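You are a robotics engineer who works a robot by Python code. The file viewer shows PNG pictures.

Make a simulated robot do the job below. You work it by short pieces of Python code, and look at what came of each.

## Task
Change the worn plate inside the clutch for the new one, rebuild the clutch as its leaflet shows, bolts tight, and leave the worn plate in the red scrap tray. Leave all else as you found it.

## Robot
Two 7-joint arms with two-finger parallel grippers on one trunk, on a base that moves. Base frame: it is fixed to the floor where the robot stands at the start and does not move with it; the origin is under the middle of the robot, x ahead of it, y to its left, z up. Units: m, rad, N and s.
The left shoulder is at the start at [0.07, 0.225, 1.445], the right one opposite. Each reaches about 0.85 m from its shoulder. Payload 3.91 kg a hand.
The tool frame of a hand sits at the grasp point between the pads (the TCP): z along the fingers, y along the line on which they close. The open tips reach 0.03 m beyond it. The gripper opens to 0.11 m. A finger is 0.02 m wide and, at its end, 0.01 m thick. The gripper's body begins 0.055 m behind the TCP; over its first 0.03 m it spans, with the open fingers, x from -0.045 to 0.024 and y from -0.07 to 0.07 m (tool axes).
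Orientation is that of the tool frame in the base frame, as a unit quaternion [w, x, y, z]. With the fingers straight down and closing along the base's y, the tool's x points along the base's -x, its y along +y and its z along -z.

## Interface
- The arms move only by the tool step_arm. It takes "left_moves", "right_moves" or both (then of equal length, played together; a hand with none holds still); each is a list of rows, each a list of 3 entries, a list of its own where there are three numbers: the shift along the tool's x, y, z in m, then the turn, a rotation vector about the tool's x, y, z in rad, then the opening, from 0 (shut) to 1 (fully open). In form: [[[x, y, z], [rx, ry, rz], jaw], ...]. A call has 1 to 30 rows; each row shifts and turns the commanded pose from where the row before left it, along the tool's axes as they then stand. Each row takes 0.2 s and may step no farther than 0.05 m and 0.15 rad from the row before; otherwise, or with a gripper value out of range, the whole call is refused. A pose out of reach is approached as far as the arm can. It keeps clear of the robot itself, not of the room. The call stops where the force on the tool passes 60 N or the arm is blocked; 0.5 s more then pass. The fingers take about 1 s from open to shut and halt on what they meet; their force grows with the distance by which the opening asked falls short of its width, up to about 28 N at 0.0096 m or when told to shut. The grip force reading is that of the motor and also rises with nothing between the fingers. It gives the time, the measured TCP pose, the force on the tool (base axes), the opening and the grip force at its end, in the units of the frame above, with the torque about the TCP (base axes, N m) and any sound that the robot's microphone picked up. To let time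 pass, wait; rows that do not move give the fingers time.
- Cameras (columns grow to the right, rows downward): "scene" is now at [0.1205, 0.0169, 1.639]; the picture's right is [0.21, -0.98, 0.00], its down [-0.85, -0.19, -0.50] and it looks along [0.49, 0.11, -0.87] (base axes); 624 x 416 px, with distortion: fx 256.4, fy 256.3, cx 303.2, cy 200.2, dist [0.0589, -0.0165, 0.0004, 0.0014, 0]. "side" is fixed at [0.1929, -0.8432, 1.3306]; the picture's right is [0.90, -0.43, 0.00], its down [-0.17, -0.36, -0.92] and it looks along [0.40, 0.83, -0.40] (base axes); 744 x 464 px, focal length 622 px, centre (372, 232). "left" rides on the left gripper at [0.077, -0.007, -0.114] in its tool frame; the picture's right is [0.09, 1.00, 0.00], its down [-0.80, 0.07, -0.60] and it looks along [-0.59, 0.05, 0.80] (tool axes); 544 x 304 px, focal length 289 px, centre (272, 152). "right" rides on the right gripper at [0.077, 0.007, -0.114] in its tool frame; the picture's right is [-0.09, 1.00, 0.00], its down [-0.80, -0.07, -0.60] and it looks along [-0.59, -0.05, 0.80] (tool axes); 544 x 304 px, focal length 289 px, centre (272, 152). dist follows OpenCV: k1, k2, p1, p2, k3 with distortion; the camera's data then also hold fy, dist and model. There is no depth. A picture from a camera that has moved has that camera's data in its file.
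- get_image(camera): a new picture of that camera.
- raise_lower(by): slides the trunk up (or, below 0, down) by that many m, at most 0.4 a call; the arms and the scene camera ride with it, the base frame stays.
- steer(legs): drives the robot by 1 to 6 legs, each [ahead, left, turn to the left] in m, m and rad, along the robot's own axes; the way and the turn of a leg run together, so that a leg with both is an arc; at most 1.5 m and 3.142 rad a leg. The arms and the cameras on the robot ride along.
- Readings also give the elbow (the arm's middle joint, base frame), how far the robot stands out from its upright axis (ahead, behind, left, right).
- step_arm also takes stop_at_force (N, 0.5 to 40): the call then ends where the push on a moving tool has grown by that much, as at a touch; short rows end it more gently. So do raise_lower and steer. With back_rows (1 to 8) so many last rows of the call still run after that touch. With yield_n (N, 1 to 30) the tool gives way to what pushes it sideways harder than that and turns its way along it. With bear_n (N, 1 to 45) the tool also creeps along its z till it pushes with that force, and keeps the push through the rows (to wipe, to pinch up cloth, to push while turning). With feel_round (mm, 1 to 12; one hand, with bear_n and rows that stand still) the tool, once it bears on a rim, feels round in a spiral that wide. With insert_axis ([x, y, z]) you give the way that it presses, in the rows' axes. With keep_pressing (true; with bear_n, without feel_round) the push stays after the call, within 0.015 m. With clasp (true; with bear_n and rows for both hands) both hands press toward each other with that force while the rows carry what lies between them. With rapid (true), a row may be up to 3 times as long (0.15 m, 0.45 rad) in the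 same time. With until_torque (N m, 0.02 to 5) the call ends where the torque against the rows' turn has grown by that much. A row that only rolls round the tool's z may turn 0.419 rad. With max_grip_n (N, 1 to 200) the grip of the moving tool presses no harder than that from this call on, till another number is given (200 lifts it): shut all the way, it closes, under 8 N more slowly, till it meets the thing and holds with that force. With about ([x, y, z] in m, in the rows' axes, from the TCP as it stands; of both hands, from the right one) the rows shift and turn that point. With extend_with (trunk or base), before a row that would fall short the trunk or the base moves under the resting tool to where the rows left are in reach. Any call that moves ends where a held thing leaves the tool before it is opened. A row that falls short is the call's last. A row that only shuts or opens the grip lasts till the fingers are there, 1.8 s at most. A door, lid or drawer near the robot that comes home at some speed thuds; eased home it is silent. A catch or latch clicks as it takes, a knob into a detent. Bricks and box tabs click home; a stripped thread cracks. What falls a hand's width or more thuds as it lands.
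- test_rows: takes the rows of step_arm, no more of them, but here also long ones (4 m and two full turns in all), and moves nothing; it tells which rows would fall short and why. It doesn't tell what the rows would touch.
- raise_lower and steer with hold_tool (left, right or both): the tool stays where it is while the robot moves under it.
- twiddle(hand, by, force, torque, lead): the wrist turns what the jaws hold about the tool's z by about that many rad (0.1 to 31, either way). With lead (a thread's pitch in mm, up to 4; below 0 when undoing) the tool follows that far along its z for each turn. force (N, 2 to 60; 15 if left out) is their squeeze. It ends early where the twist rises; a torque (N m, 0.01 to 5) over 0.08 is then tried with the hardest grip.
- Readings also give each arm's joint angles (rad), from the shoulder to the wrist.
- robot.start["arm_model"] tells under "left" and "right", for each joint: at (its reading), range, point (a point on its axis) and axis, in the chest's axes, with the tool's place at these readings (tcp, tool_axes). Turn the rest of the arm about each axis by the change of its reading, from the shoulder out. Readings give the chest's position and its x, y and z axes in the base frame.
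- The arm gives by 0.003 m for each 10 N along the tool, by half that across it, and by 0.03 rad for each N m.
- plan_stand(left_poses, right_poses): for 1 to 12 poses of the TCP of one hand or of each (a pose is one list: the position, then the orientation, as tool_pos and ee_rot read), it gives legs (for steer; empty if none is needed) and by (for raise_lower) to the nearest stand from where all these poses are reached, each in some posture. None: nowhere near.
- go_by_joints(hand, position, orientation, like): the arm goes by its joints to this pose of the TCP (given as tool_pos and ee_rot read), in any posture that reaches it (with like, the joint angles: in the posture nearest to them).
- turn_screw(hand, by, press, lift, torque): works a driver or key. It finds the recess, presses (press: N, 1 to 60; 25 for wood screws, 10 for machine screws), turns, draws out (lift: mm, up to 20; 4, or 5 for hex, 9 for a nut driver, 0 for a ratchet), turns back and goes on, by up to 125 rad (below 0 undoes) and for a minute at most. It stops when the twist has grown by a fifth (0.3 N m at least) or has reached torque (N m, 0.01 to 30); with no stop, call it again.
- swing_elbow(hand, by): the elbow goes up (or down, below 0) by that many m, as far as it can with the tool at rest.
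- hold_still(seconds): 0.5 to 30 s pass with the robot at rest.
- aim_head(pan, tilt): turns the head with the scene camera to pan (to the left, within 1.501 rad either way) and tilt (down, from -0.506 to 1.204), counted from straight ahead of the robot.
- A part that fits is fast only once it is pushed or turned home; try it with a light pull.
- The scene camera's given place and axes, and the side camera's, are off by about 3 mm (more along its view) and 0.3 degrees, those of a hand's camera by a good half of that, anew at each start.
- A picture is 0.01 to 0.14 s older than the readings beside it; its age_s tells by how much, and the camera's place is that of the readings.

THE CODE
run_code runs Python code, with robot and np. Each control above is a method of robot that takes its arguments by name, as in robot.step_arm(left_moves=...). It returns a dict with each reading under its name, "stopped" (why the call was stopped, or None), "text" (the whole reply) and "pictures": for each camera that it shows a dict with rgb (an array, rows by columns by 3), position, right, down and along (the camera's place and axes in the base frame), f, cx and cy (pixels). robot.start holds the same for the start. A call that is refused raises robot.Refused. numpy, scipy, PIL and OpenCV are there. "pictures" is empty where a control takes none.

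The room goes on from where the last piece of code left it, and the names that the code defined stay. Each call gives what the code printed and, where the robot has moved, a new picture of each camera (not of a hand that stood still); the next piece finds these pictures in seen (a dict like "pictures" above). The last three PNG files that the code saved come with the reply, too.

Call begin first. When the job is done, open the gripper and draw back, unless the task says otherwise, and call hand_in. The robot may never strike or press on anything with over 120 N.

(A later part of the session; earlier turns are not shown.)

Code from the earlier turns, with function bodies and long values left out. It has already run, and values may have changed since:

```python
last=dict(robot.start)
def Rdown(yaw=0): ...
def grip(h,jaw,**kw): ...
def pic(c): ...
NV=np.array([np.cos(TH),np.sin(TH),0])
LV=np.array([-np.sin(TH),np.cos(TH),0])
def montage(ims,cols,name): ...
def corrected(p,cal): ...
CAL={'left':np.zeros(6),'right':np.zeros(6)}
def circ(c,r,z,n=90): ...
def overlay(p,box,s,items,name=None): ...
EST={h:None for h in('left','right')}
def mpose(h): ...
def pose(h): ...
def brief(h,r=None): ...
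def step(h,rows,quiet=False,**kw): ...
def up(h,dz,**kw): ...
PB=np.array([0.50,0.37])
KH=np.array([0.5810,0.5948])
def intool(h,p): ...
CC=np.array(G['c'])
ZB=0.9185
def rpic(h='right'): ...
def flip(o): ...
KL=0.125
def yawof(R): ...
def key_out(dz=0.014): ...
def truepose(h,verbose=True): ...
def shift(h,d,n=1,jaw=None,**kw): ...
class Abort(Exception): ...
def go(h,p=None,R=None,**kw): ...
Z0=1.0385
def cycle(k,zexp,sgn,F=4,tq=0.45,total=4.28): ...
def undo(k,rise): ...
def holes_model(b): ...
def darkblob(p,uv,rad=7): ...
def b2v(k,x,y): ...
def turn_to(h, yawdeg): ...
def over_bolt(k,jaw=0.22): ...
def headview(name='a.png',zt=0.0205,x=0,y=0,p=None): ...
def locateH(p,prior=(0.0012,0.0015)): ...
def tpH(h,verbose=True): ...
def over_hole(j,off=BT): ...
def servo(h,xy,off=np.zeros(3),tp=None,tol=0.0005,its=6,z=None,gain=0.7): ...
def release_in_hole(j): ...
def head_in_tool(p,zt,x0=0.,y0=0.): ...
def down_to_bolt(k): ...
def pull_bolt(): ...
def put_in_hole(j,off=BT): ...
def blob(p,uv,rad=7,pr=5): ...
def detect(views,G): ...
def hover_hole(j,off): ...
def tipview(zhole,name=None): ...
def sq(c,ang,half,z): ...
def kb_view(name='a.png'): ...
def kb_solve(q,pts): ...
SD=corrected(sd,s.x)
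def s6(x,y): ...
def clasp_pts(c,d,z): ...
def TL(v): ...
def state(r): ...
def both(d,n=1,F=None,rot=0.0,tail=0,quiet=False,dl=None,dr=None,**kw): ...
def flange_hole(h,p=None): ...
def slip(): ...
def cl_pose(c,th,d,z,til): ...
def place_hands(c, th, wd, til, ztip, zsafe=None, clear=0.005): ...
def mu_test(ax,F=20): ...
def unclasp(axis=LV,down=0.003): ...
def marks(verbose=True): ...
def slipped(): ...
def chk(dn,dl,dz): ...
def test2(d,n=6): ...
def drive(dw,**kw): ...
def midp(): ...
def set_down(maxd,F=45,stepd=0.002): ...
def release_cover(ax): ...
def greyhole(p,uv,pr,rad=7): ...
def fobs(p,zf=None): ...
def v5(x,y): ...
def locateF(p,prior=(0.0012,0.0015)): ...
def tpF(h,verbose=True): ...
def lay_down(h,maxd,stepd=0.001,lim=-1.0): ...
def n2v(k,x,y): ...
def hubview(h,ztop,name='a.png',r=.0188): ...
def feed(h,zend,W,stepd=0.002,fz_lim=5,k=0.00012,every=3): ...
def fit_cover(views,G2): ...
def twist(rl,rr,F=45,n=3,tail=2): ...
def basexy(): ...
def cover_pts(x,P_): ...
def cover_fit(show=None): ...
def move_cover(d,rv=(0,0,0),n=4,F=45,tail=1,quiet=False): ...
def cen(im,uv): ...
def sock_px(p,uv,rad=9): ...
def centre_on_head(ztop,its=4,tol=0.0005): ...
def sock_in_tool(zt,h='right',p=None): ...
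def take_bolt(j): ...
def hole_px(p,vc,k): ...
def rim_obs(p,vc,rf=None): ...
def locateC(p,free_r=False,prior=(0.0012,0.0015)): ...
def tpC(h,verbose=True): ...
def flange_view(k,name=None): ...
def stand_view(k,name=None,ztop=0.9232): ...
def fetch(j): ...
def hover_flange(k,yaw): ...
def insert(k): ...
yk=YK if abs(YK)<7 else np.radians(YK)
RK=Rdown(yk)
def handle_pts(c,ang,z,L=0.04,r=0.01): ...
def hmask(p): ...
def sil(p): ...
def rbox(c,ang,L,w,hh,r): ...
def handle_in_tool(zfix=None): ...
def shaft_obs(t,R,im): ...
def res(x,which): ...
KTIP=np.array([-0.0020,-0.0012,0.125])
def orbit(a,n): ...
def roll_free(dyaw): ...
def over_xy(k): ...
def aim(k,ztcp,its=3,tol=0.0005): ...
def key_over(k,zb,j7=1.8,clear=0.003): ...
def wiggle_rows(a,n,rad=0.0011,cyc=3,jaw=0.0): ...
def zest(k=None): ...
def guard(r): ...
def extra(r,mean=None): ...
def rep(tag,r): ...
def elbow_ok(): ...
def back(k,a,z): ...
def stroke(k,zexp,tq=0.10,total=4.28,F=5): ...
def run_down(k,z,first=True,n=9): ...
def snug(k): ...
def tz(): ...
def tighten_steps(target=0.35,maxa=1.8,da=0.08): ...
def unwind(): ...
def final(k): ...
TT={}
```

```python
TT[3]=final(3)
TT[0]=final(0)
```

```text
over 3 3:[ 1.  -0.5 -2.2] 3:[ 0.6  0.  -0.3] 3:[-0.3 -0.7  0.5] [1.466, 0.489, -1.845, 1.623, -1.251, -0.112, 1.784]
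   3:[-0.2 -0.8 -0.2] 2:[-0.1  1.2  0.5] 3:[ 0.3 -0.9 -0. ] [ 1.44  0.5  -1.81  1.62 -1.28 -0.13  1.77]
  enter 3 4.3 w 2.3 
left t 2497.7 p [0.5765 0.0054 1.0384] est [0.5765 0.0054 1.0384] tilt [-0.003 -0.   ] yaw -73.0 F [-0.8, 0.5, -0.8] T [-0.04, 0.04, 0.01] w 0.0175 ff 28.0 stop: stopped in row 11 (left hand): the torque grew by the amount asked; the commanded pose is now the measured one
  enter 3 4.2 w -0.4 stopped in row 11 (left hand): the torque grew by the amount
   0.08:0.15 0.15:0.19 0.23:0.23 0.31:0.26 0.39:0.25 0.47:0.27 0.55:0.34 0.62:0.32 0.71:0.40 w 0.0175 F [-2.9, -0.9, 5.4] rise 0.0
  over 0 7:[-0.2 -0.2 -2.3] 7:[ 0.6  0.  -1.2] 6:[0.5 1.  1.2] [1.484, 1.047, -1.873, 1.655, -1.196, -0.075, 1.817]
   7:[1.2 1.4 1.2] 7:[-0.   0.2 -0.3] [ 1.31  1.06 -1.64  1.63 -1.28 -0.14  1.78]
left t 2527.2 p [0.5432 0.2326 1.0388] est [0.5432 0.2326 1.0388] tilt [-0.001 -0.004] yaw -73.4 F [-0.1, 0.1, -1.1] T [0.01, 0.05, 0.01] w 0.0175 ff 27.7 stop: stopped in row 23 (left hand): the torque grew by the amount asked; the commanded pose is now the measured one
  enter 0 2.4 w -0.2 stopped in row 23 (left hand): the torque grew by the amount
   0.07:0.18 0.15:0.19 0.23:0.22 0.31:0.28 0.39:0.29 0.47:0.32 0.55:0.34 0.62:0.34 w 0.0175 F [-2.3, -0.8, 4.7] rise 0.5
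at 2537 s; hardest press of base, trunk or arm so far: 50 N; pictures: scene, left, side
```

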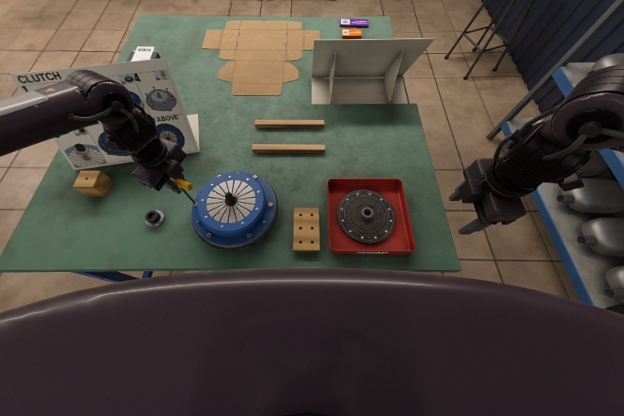

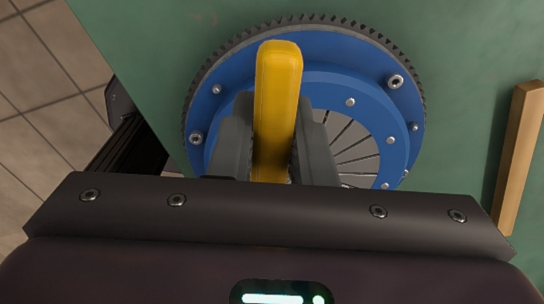

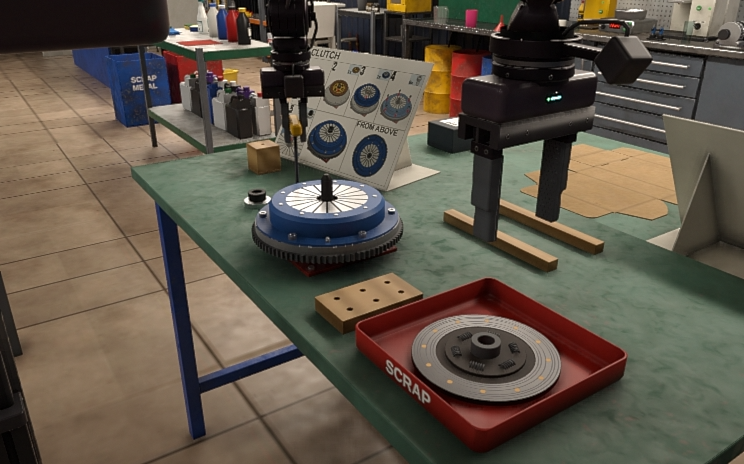

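```python
TT[4]=final(4)
TT[1]=final(1);print(TT)
```

```text
over 4 2:[ 0.  -0.5 -3.7] 2:[ 0.2 -0.5  0.1] 2:[ 0.5 -0.2 -0. ] [1.487, 0.436, -1.883, 1.215, -1.211, 0.045, 1.824]
   2:[ 0.8  0.2 -0.4] 2:[-0.   0.1  0.3] [ 1.4   0.45 -1.72  1.18 -1.29 -0.06  1.76]
left t 2552.4 p [0.6661 0.0765 1.0382] est [0.6661 0.0765 1.0382] tilt [-0.007  0.004] yaw -56.0 F [-0.8, 0.0, 0.1] T [-0.04, 0.09, -0.02] w 0.0175 ff 27.6 stop: stopped in row 13 (left hand): the torque grew by the amount asked; the commanded pose is now the measured one
  enter 4 2.6 w -0.5 stopped in row 13 (left hand): the torque grew by the amount
   0.07:0.20 0.15:0.25 0.23:0.24 0.31:0.27 0.39:0.31 0.47:0.34 0.54:0.35 w 0.0175 F [-1.8, -0.9, 6.3] rise -0.3
  over 1 2:[ 1.8  0.1 -2.4] 2:[-0.3 -0.2 -0.4] [1.525, 1.138, -1.995, 2.061, -1.166, -0.237, 1.848]
   2:[ 0.3 -0.2 -0.2] [ 1.33  1.17 -1.75  2.06 -1.25 -0.28  1.82]
left t 2575.6 p [0.453  0.16   1.0411] est [0.453  0.16   1.0411] tilt [-0.003  0.003] yaw -30.4 F [-0.3, 0.2, -0.2] T [0.0, 0.02, 0.0] w 0.0175 ff 27.7 stop: stopped in row 2 (left hand): the torque grew by the amount asked; the commanded pose is now the measured one
  enter 1 2.2 w 2.1 stopped in row 2 (left hand): the torque grew by the amount 
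   0.07:0.22 0.14:0.20 0.23:0.26 0.31:0.29 0.39:0.29 0.47:0.36 0.54:0.35 w 0.0175 F [-1.1, -0.9, 6.6] rise -0.1
{2: 0.3408732472455822, 5: 0.40001735040522596, 3: 0.39975372890386573, 0: 0.340349322012546, 4: 0.34990181366419826, 1: 0.34965951021469355}
at 2584 s; hardest press of base, trunk or arm so far: 50 N; pictures: scene, left, side
```

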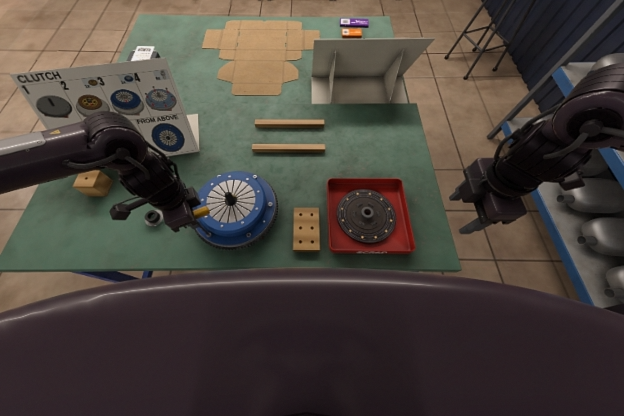

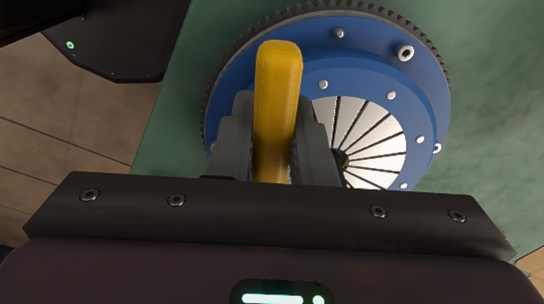

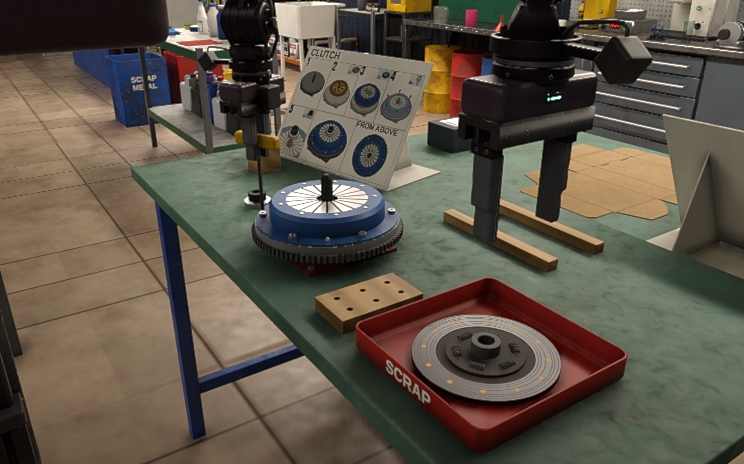

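```python
_ts=tighten_steps
def tighten_steps(target=0.30,maxa=1.0,da=0.05):
    y0=yawof(mpose('left')[1]);log=[];a=0
    while a<maxa:
        r=step('left',orbit(da,2),bear_n=6,quiet=True);guard(r);a+=da
        T=tz();dy=(y0-yawof(mpose('left')[1])+np.pi)%(2*np.pi)-np.pi;log.append('%.2f:%.2f'%(dy,T));extra(r)
        if r['stopped'] or T>=target: break
    print('  ',' '.join(log));return T
print(final(2));tighten_steps=_ts
```

```text
over 2 2:[ 0.4 -0.3  0.6] 2:[ 0.2 -0.1  1.2] [1.491, 0.78, -1.923, 2.066, -1.23, -0.25, 1.85]
   2:[ 0.2 -0.1  1. ] [ 1.41  0.8  -1.83  2.05 -1.28 -0.28  1.83]
left t 2600.2 p [0.471  0.0466 1.0369] est [0.471  0.0466 1.0369] tilt [-0.007  0.007] yaw -83.4 F [0.0, -1.1, -2.1] T [-0.06, 0.08, 0.01] w 0.0175 ff 28.1 stop: stopped in row 14 (left hand): the torque grew by the amount asked; the commanded pose is now the measured one
  enter 2 2.2 w -0.6 stopped in row 14 (left hand): the torque grew by the amount
   0.04:0.36
0.35991143335750175
at 2605 s; hardest press of base, trunk or arm so far: 50 N; pictures: scene, left, side
```

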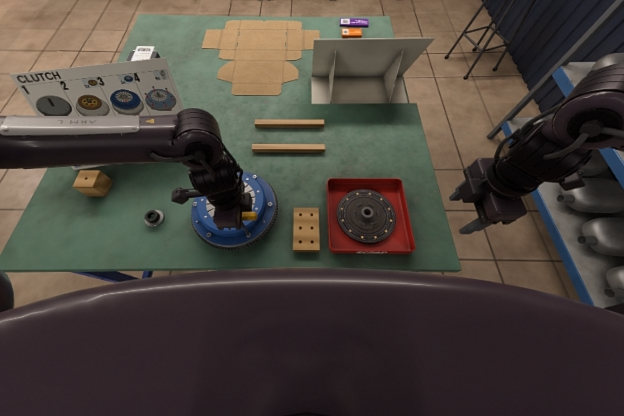

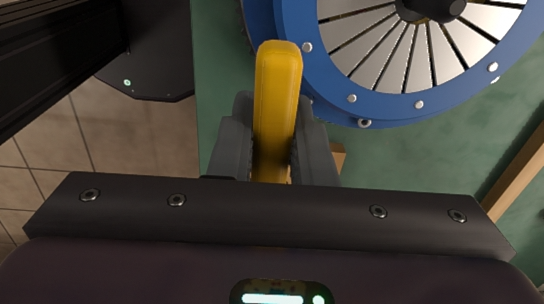

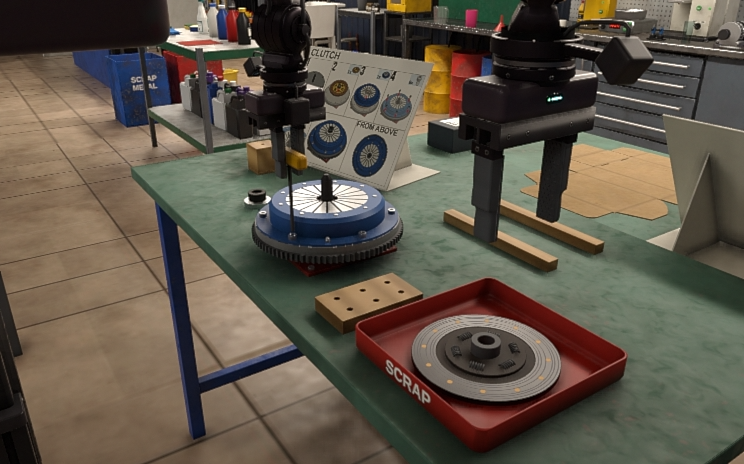

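```python
h='left';p,R=pose(h);go(h,[p[0],p[1],1.135],Rdown(yawof(R)))
go(h,[0.52,0.16,1.135],Rdown(yawof(R)))
r=drive(0.223*LV[:2]+0.02*NV[:2])
for hh in EST: EST[hh]=mpose(hh)
turn_to(h,np.degrees(yk));print(last['left_joint angles'],last['left_tool_pos'])
KXY=KH-(RK@KTIP)[:2];print(KXY)
go(h,np.r_[KXY,1.12],RK);go(h,np.r_[KXY,1.075],RK)
p_,q_=kb_view('a.png');brief(h,last);print(last['left_joint angles'])
```

```text
base [0.1176, 0.0615, 0.149]
t 2609.2 mid [0.507  0.0842 1.1378] L-R(n,l,z) [ 0.0867  0.5968 -0.0075] tiltL [ 0.001 -0.004] tiltR [-0.    -0.003] w 0.0175 0.066
   FL [ 0.6  0.  -0.9] FR [ 0.6 -0.6 -0.1] TL [-0.03  0.02  0.02] TR [-0.03  0.01  0.02] 
[1.871, 0.998, -2.08, 1.969, -1.272, 0.052, 0.939] [0.5072, 0.3828, 1.1351]
[0.5819 0.597 ]
left t 2613.1 p [0.5821 0.5954 1.0754] est [0.582  0.5965 1.0751] tilt [-0.001 -0.002] yaw -81.3 F [0.9, -0.1, 0.1] T [0.0, -0.03, -0.01] w 0.0175 ff 28.3 stop: None
[1.681, 0.922, -2.164, 1.122, -1.133, 0.276, 0.243]
at 2613 s; hardest press of base, trunk or arm so far: 50 N; pictures: scene, right, left, side, a.png
```

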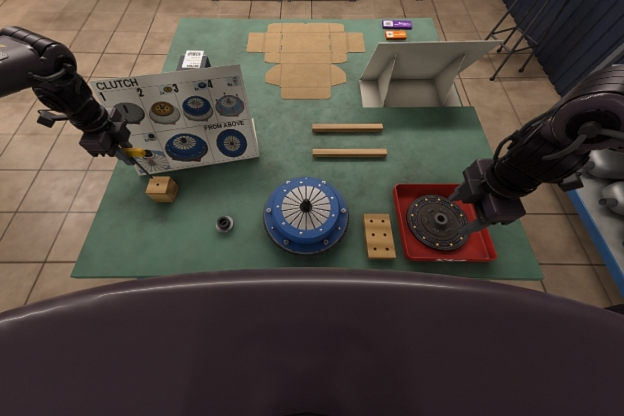

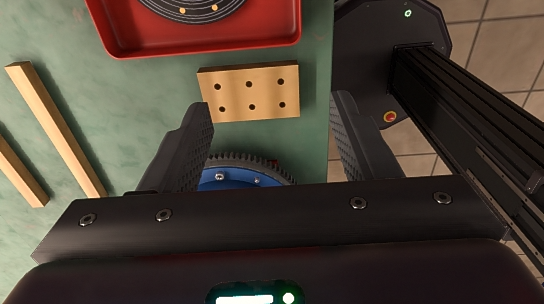

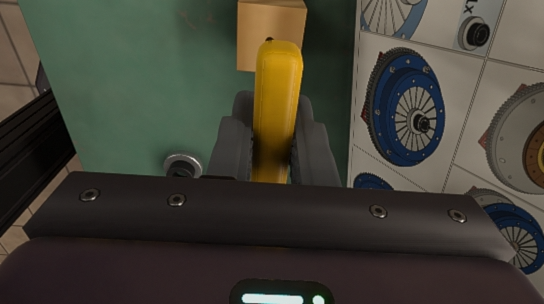

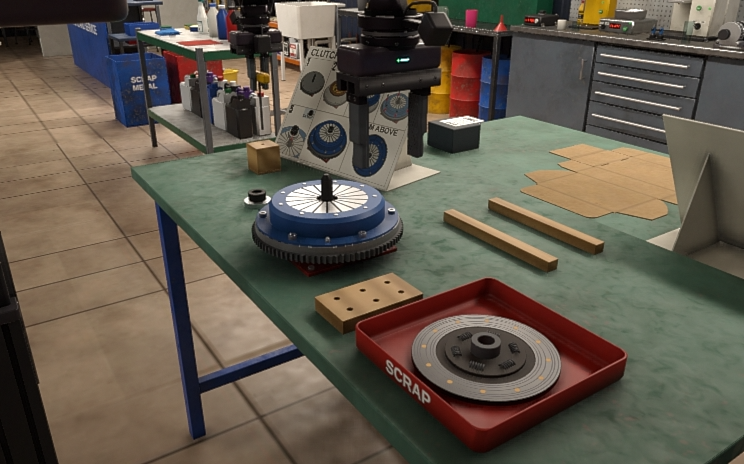

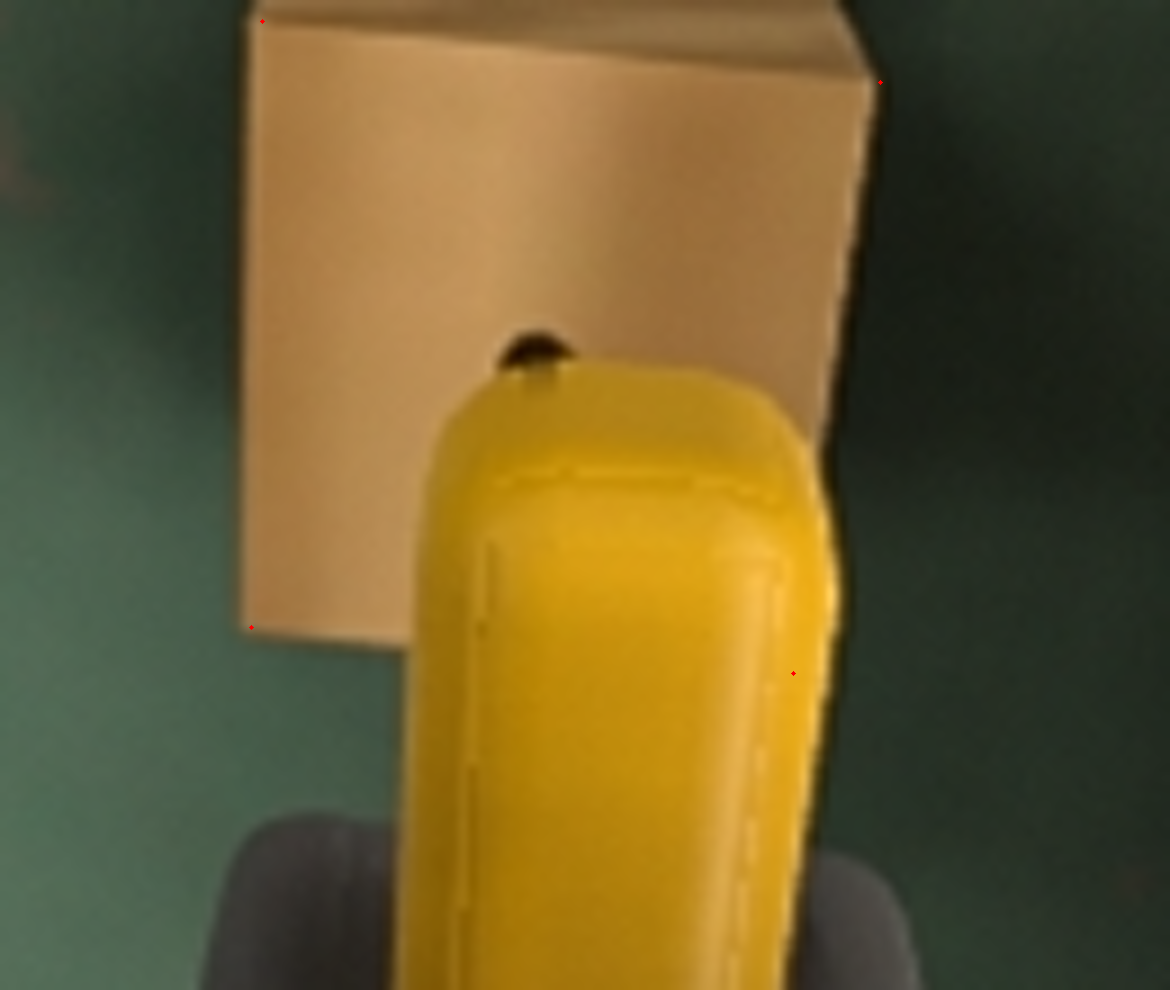

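```python
e=kb_solve(q_,[(251,17),(878,78),(240,631)]);print(e)
p,R=pose(h);go(h,np.r_[p[:2]+e*0.8,1.041],RK,st=0.01,stop_at_force=3)
p_,q_=kb_view('a.png');brief(h,last)
```

```text
[-0.8343  0.3931  1.8632 -0.9134] [ 0.4  0.3 -1.2  0.5  0.9 -1.2  1.9]
[-0.0008  0.001 ]
left t 2615.0 p [0.5811 0.5971 1.0418] est [0.5812 0.5972 1.0412] tilt [-0.001 -0.002] yaw -81.3 F [0.6, -0.5, -1.1] T [0.01, -0.04, -0.01] w 0.0175 ff 28.1 stop: None
at 2615 s; hardest press of base, trunk or arm so far: 50 N; pictures: scene, left, side, a.png
```

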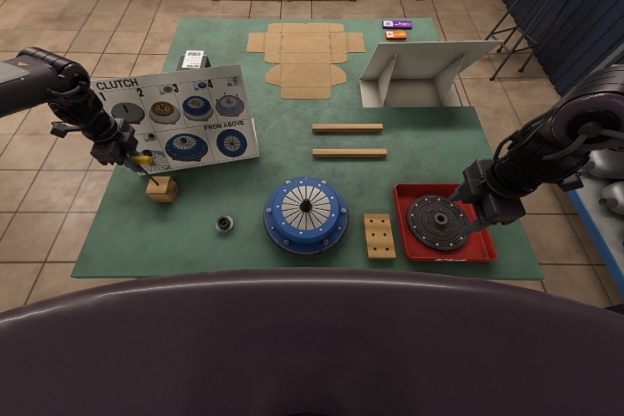

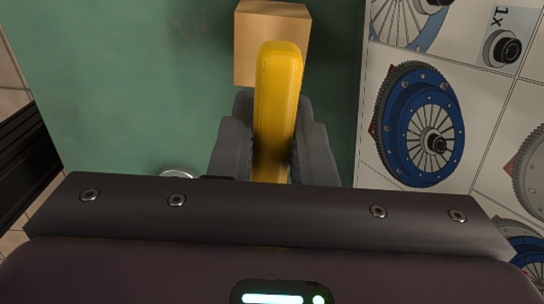

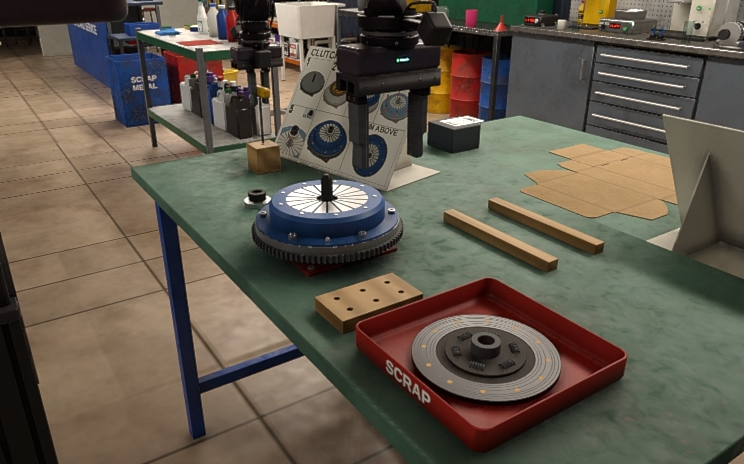

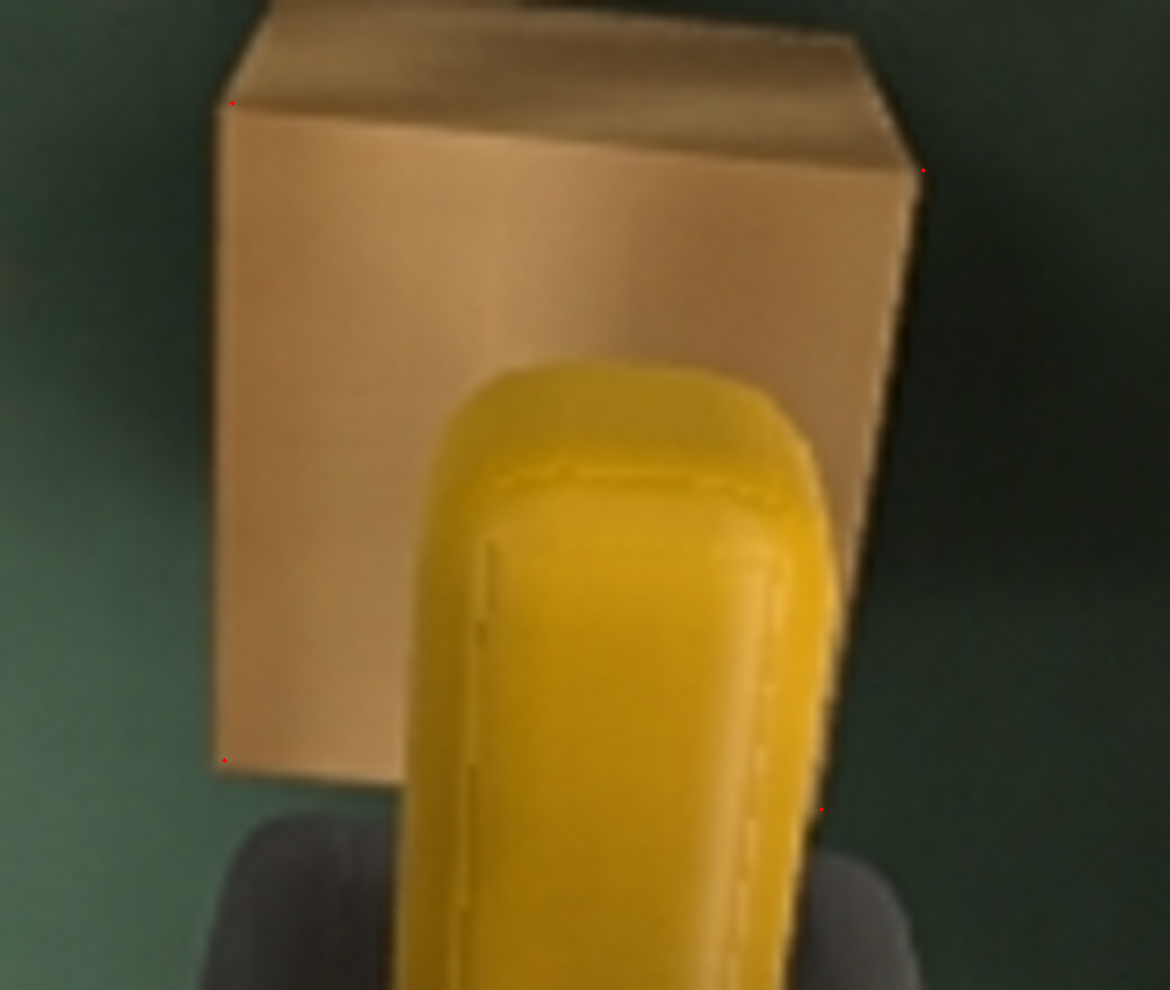

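```python
e=kb_solve(q_,[(222,106),(919,175),(215,769)]);print(e)
if np.linalg.norm(e)>0.0005: shift(h,np.r_[e*0.8,0],quiet=True)
r=up(h,-0.015,st=0.002,stop_at_force=3)
if not r['stopped']:
    r=up(h,0.9826-pose(h)[0][2],st=0.004,stop_at_force=3)
```

```text
[-0.6208 -0.2505  1.4415 -1.5684] [ 0.3  0.6 -0.6  0.1  0.3 -1.   1.4]
[ 0.0001 -0.0004]
left t 2616.9 p [0.5815 0.5954 1.0268] est [0.5813 0.5967 1.0264] tilt [0.004 0.002] yaw -82.0 F [-0.3, -0.9, -0.2] T [-0.1, 0.08, 0.03] w 0.0175 ff 28.1 stop: None
left t 2619.5 p [0.5804 0.5961 0.9835] est [0.581  0.5965 0.9829] tilt [0.003 0.003] yaw -82.0 F [-0.2, -1.4, -0.4] T [-0.08, 0.07, -0.01] w 0.0175 ff 27.9 stop: None
at 2620 s; hardest press of base, trunk or arm so far: 50 N; pictures: scene, left, side
```

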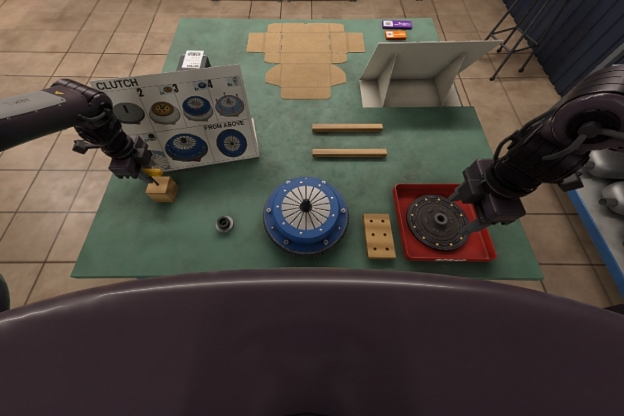

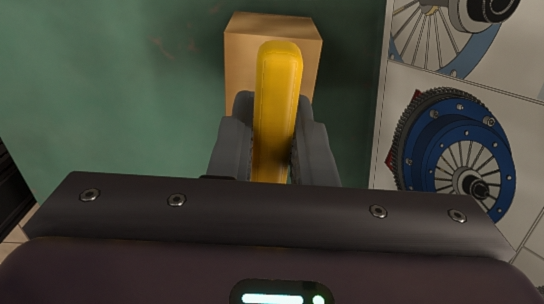

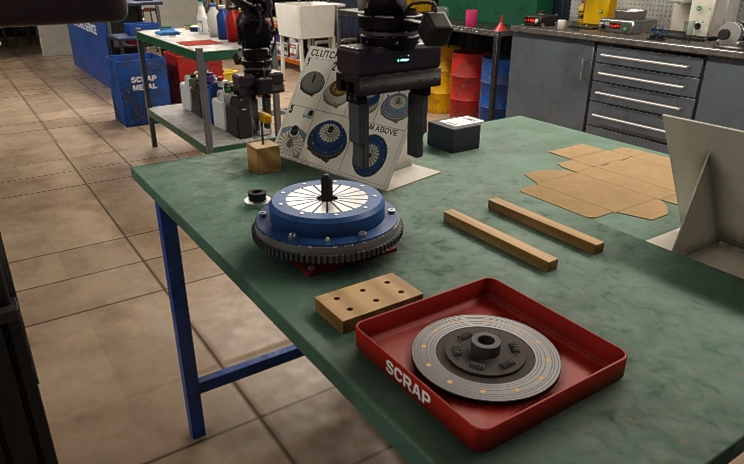

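```python
up(h,-0.001,st=0.001,stop_at_force=3,quiet=True)
grip(h,0.36,quiet=True);up(h,0.07,st=0.012,quiet=True)
p_,q_=kb_view('k.png')
RB=Rdown(np.radians(-60))
go(h,np.r_[PB[:2],1.06],RB,jaw=0.6);go(h,np.r_[PB[:2],0.96],RB)
BV=[rpic(h)]
go(h,np.r_[PB[:2],0.93],RB,st=0.012);BV.append(rpic(h))
print(PB)
ims=[overlay(corrected(v,CAL[h]),(210,20,340,150),5,[circ(PB[:2],.01875,0.8775,40),circ(PB[:2],.01875,0.861,40),circ(PB[:2],.028,0.85,50)]) for v in BV]
montage(ims,2,'a.png');brief(h,last)
```

```text
[0.5  0.37]
left t 2626.6 p [0.5002 0.3689 0.9291] est [0.5001 0.3697 0.9297] tilt [-0.002  0.001] yaw -60.1 F [0.7, 0.0, -0.3] T [-0.05, 0.01, 0.01] w 0.0662 ff 0.1 stop: None
at 2627 s; hardest press of base, trunk or arm so far: 50 N; pictures: scene, left, side, k.png, a.png
```

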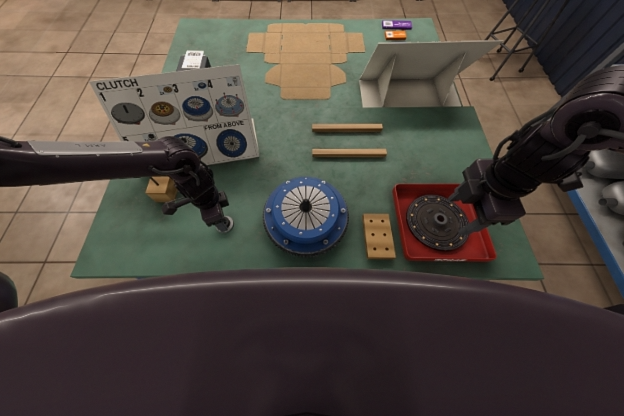

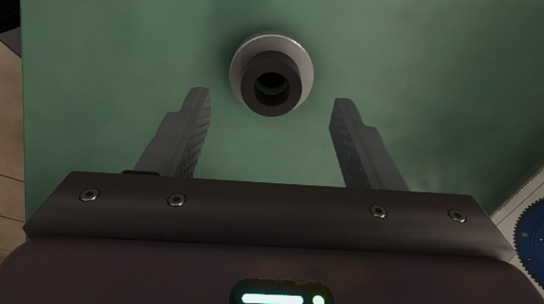

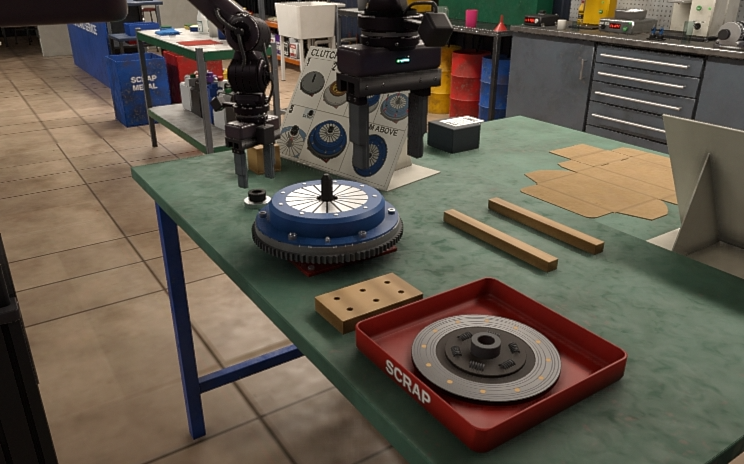

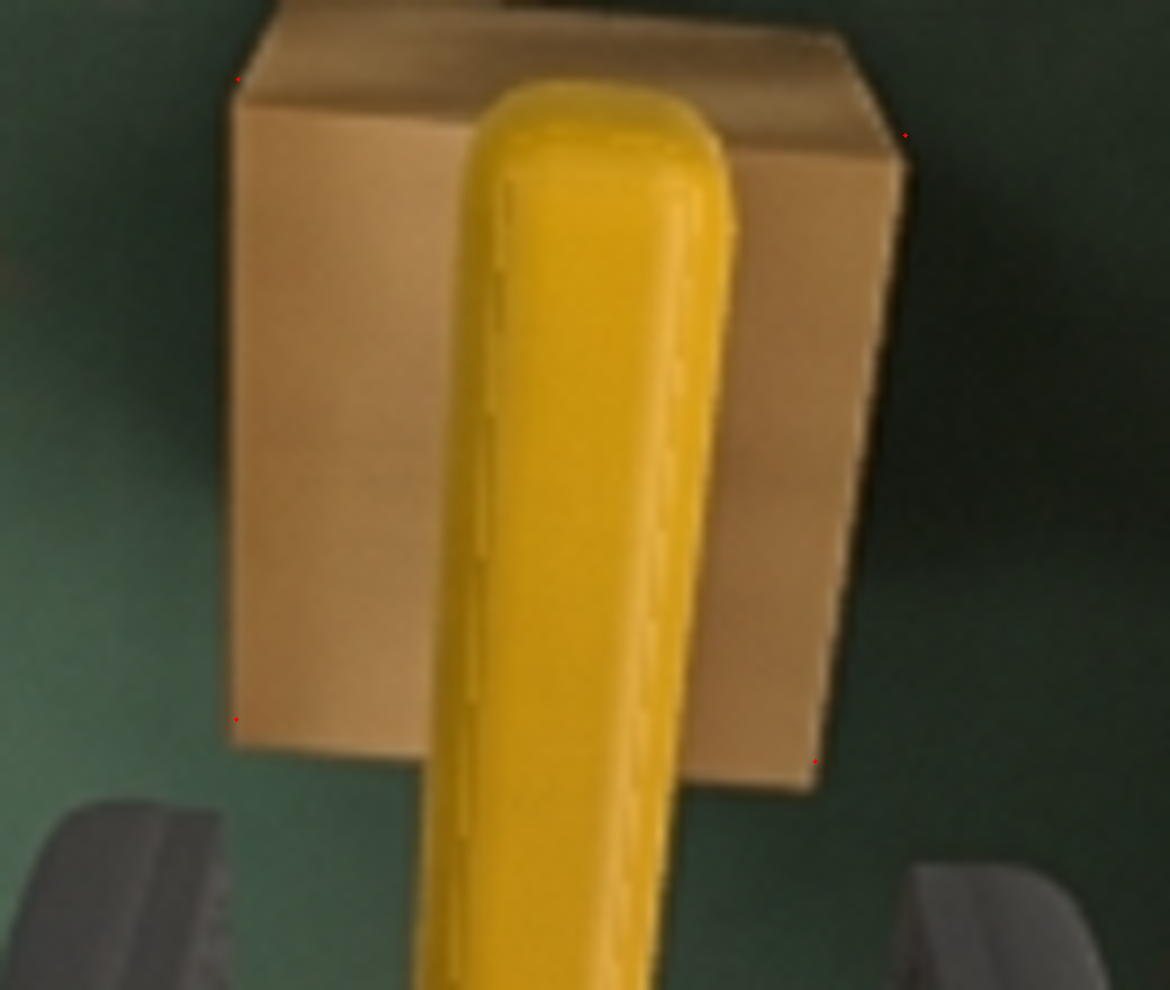

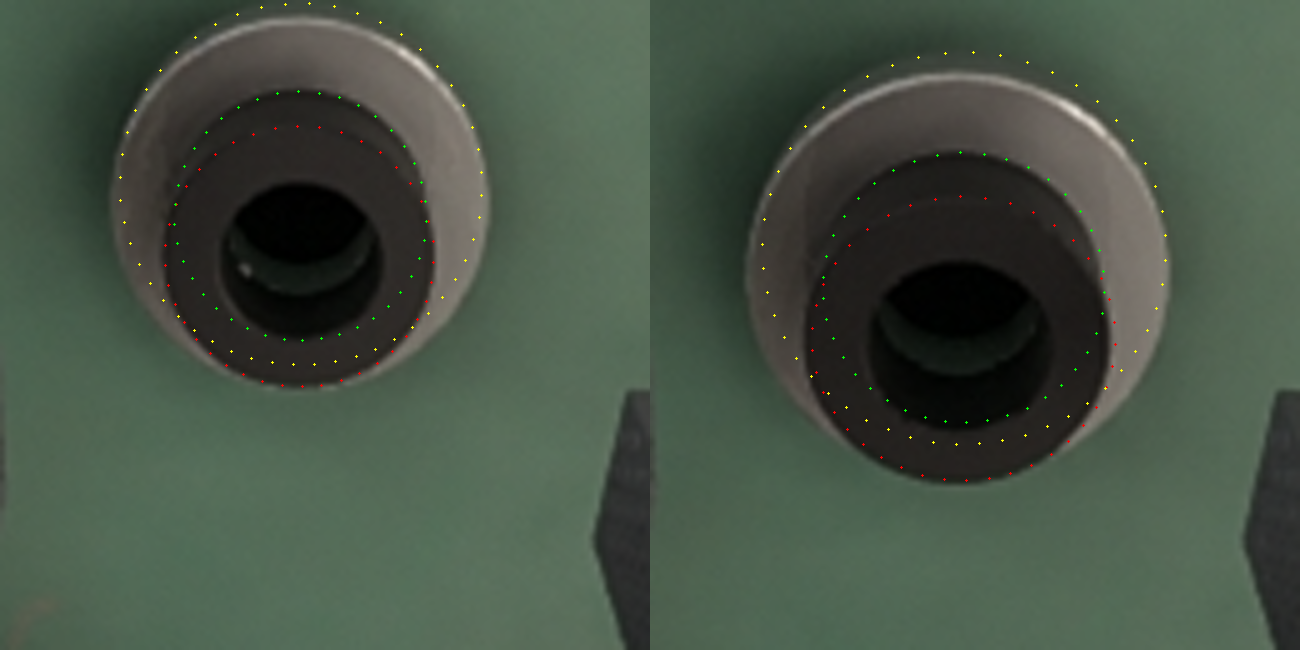

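```python
go(h,[0.4997,0.3698,0.8962],RB,st=0.006,stop_at_force=4)
def bview(zt=0.0187,name=None,extra_=[]):
    return overlay(intool('left',rpic('left')),(215,50,335,175),5,[circ([0,0],.01875,zt,40),circ([0,0],.0113,zt,30),circ([0,0],.028,zt+.0165,50)]+extra_,name)
o1=bview()
grip(h,0.0,max_grip_n=200)
up(h,0.02,st=0.004,stop_at_force=6)
o2=bview();montage([o1,o2],2,'a.png')
```

```text
left t 2629.7 p [0.5009 0.3685 0.8958] est [0.5002 0.3693 0.8961] tilt [-0.001  0.003] yaw -60.1 F [0.5, -0.3, 0.5] T [-0.02, -0.01, -0.04] w 0.0373 ff 27.7 stop: None
   >> left_mean force: [0.14, 0.1, -0.12] | right_mean force: [-0.03, 0.02, -0.17]
left t 2631.2 p [0.501  0.3689 0.9165] est [0.5005 0.3692 0.9162] tilt [-0.002  0.004] yaw -60.1 F [1.0, -0.2, -1.4] T [0.0, -0.02, -0.05] w 0.0373 ff 28.2 stop: None
at 2631 s; hardest press of base, trunk or arm so far: 50 N; pictures: scene, left, side, a.png
```

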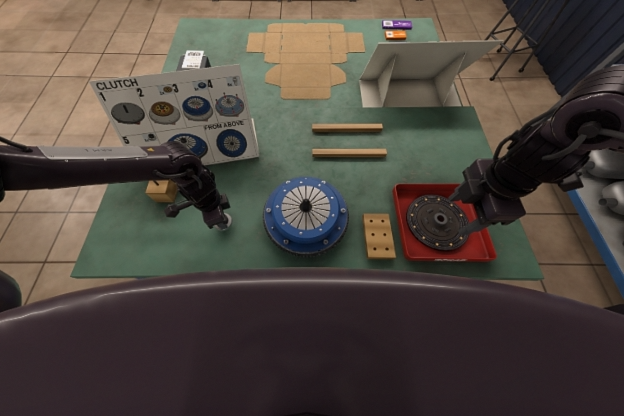

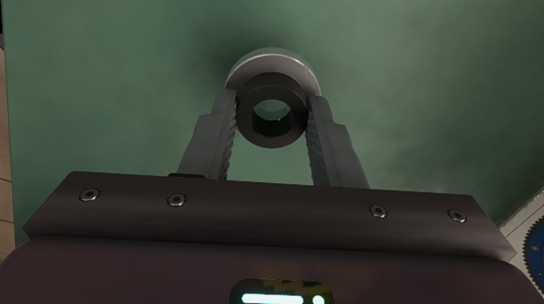

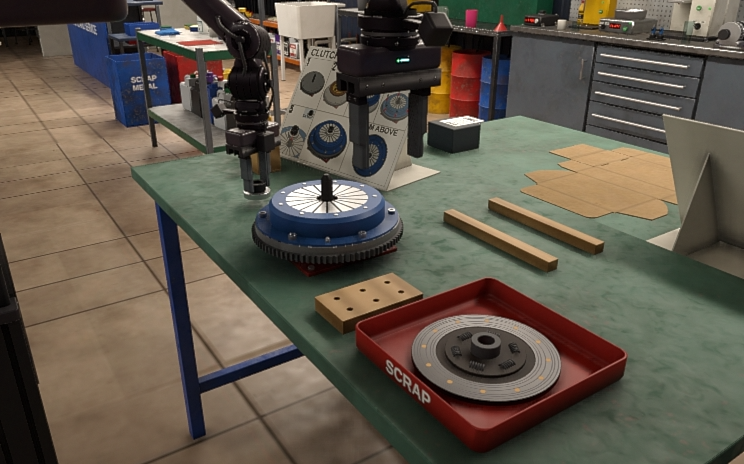

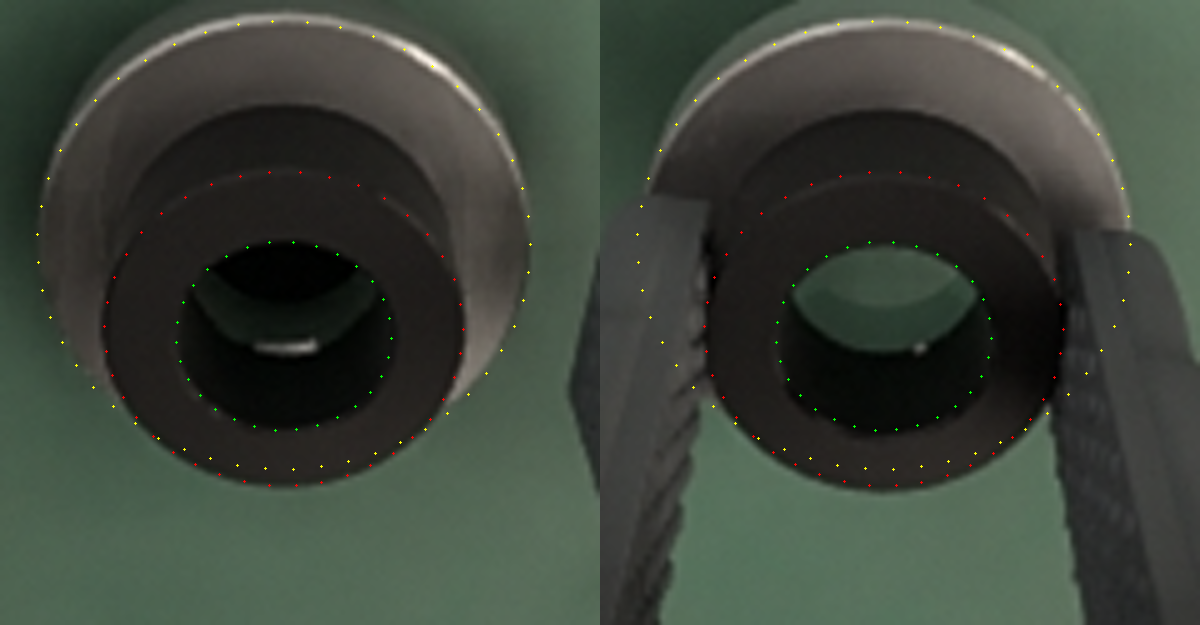

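```python
BO=np.array([-0.0005,0,0.04])
p,R=pose(h);go(h,[p[0],p[1],1.07],RB);go(h,np.r_[CC,1.07],RB);go(h,np.r_[CC,1.04],RB,st=0.012)
w=servo(h,CC,BO,tol=0.0005,its=5)
print(last['left_joint angles'],last['left_force'])
sd=dict(SD);sd['rgb']=pic('side')['rgb']
o2=overlay(sd,(290,135,365,213),8,[np.array([np.r_[CC,z] for z in np.arange(0.94,1.03,0.005)])])
montage([bview(),o2],2,'a.png')
```

```text
servo left 4:[ 0.4 -0.6  0. ] 4:[ 0.4 -0.8  0. ] 4:[-0.4  0.1  0. ] z 1.0401
[1.477, 0.152, -1.901, 1.485, -1.222, -0.068, 1.709] [0.2, -0.3, -1.7]
at 2637 s; hardest press of base, trunk or arm so far: 50 N; pictures: scene, left, side, a.png
```

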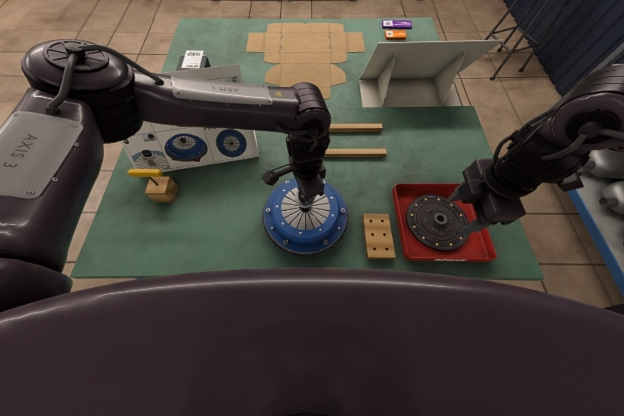

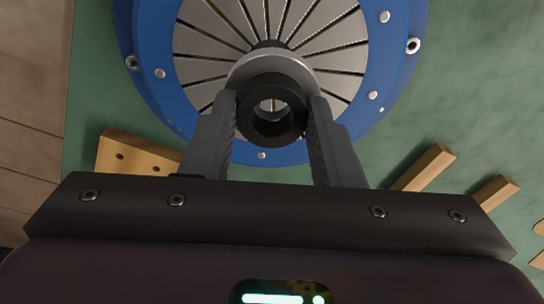

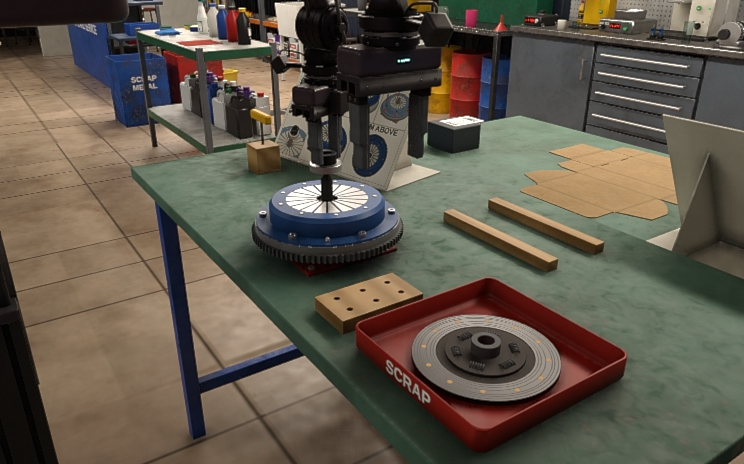

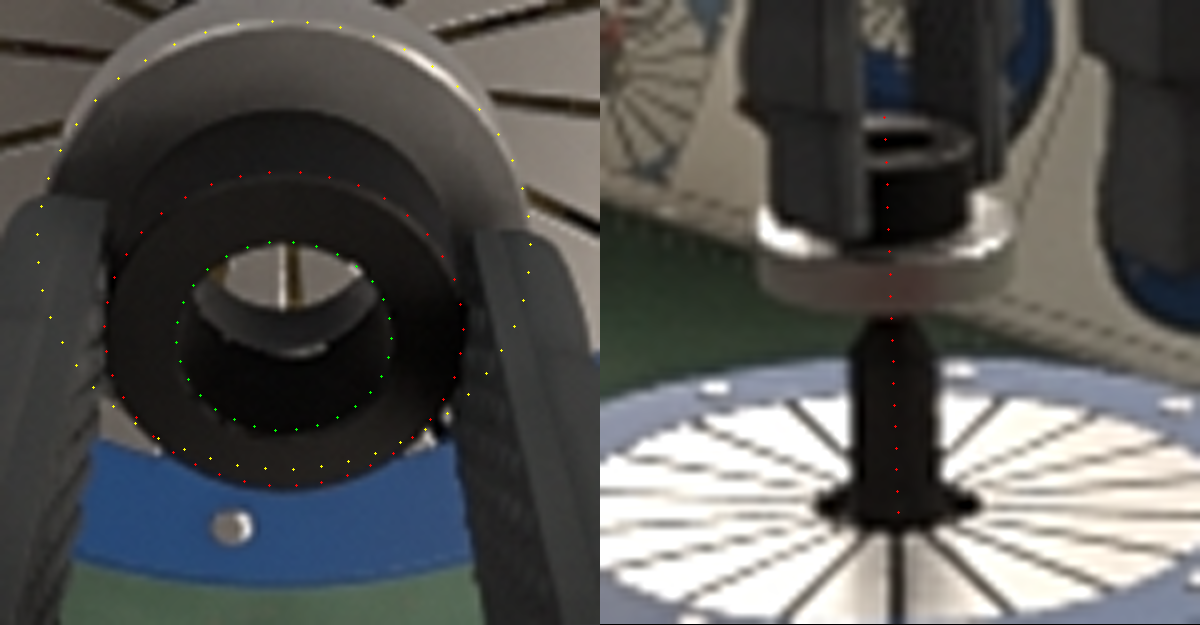

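```python
ok=feed(h,0.991,1.8);print(ok)
if ok: print(lay_down(h,0.008,lim=0.8))
truepose(h);bview(name='a.png');
```

```text
[0.5607, 0.117, 1.0376] F [-0.2 -0.2 -1.8] T [-0.01, 0.01, -0.03]
   [0.56, 0.1162, 1.0321] F [-0.2  0.5 -2.5] T [0.01, 0.01, 0.01]
   [0.5605, 0.1169, 1.0265] F [ 0.5  0.2 -2.4] T [0.01, -0.03, 0.03]
   [0.5586, 0.1165, 1.0207] F [-0.1 -1.2 -1.9] T [-0.06, 0.0, 0.01]
   [0.5608, 0.1157, 1.0152] F [-0.9 -0.7 -2. ] T [-0.05, 0.03, 0.0]
   [0.5596, 0.1162, 1.009] F [ 0.5 -0.3 -2.1] T [0.0, 0.0, -0.04]
   [0.5614, 0.1162, 1.0026] F [-0.2 -0.9 -2.3] T [-0.02, 0.0, -0.01]
   [0.5597, 0.1172, 0.9958] F [-0.8  0.4 -1.7] T [-0.01, 0.01, -0.02]
   [0.5581, 0.1162, 0.9911] F [-0.5  0.2 -1.7] T [-0.01, 0.01, 0.05]
True
left t 2653.1 p [0.5603 0.1153 0.9879] est [0.56   0.1156 0.9869] tilt [-0.001  0.003] yaw -60.0 F [-0.6, -0.9, 5.5] T [0.08, 0.18, 0.07] w 0.0373 ff 28.0 stop: None
True
  true left 3 rivets [0.5597 0.116  0.9881] tilt [0.0009 0.0024] d(est) [-0.4  0.4  1.2]
at 2653 s; hardest press of base, trunk or arm so far: 50 N; pictures: scene, left, side, a.png
```

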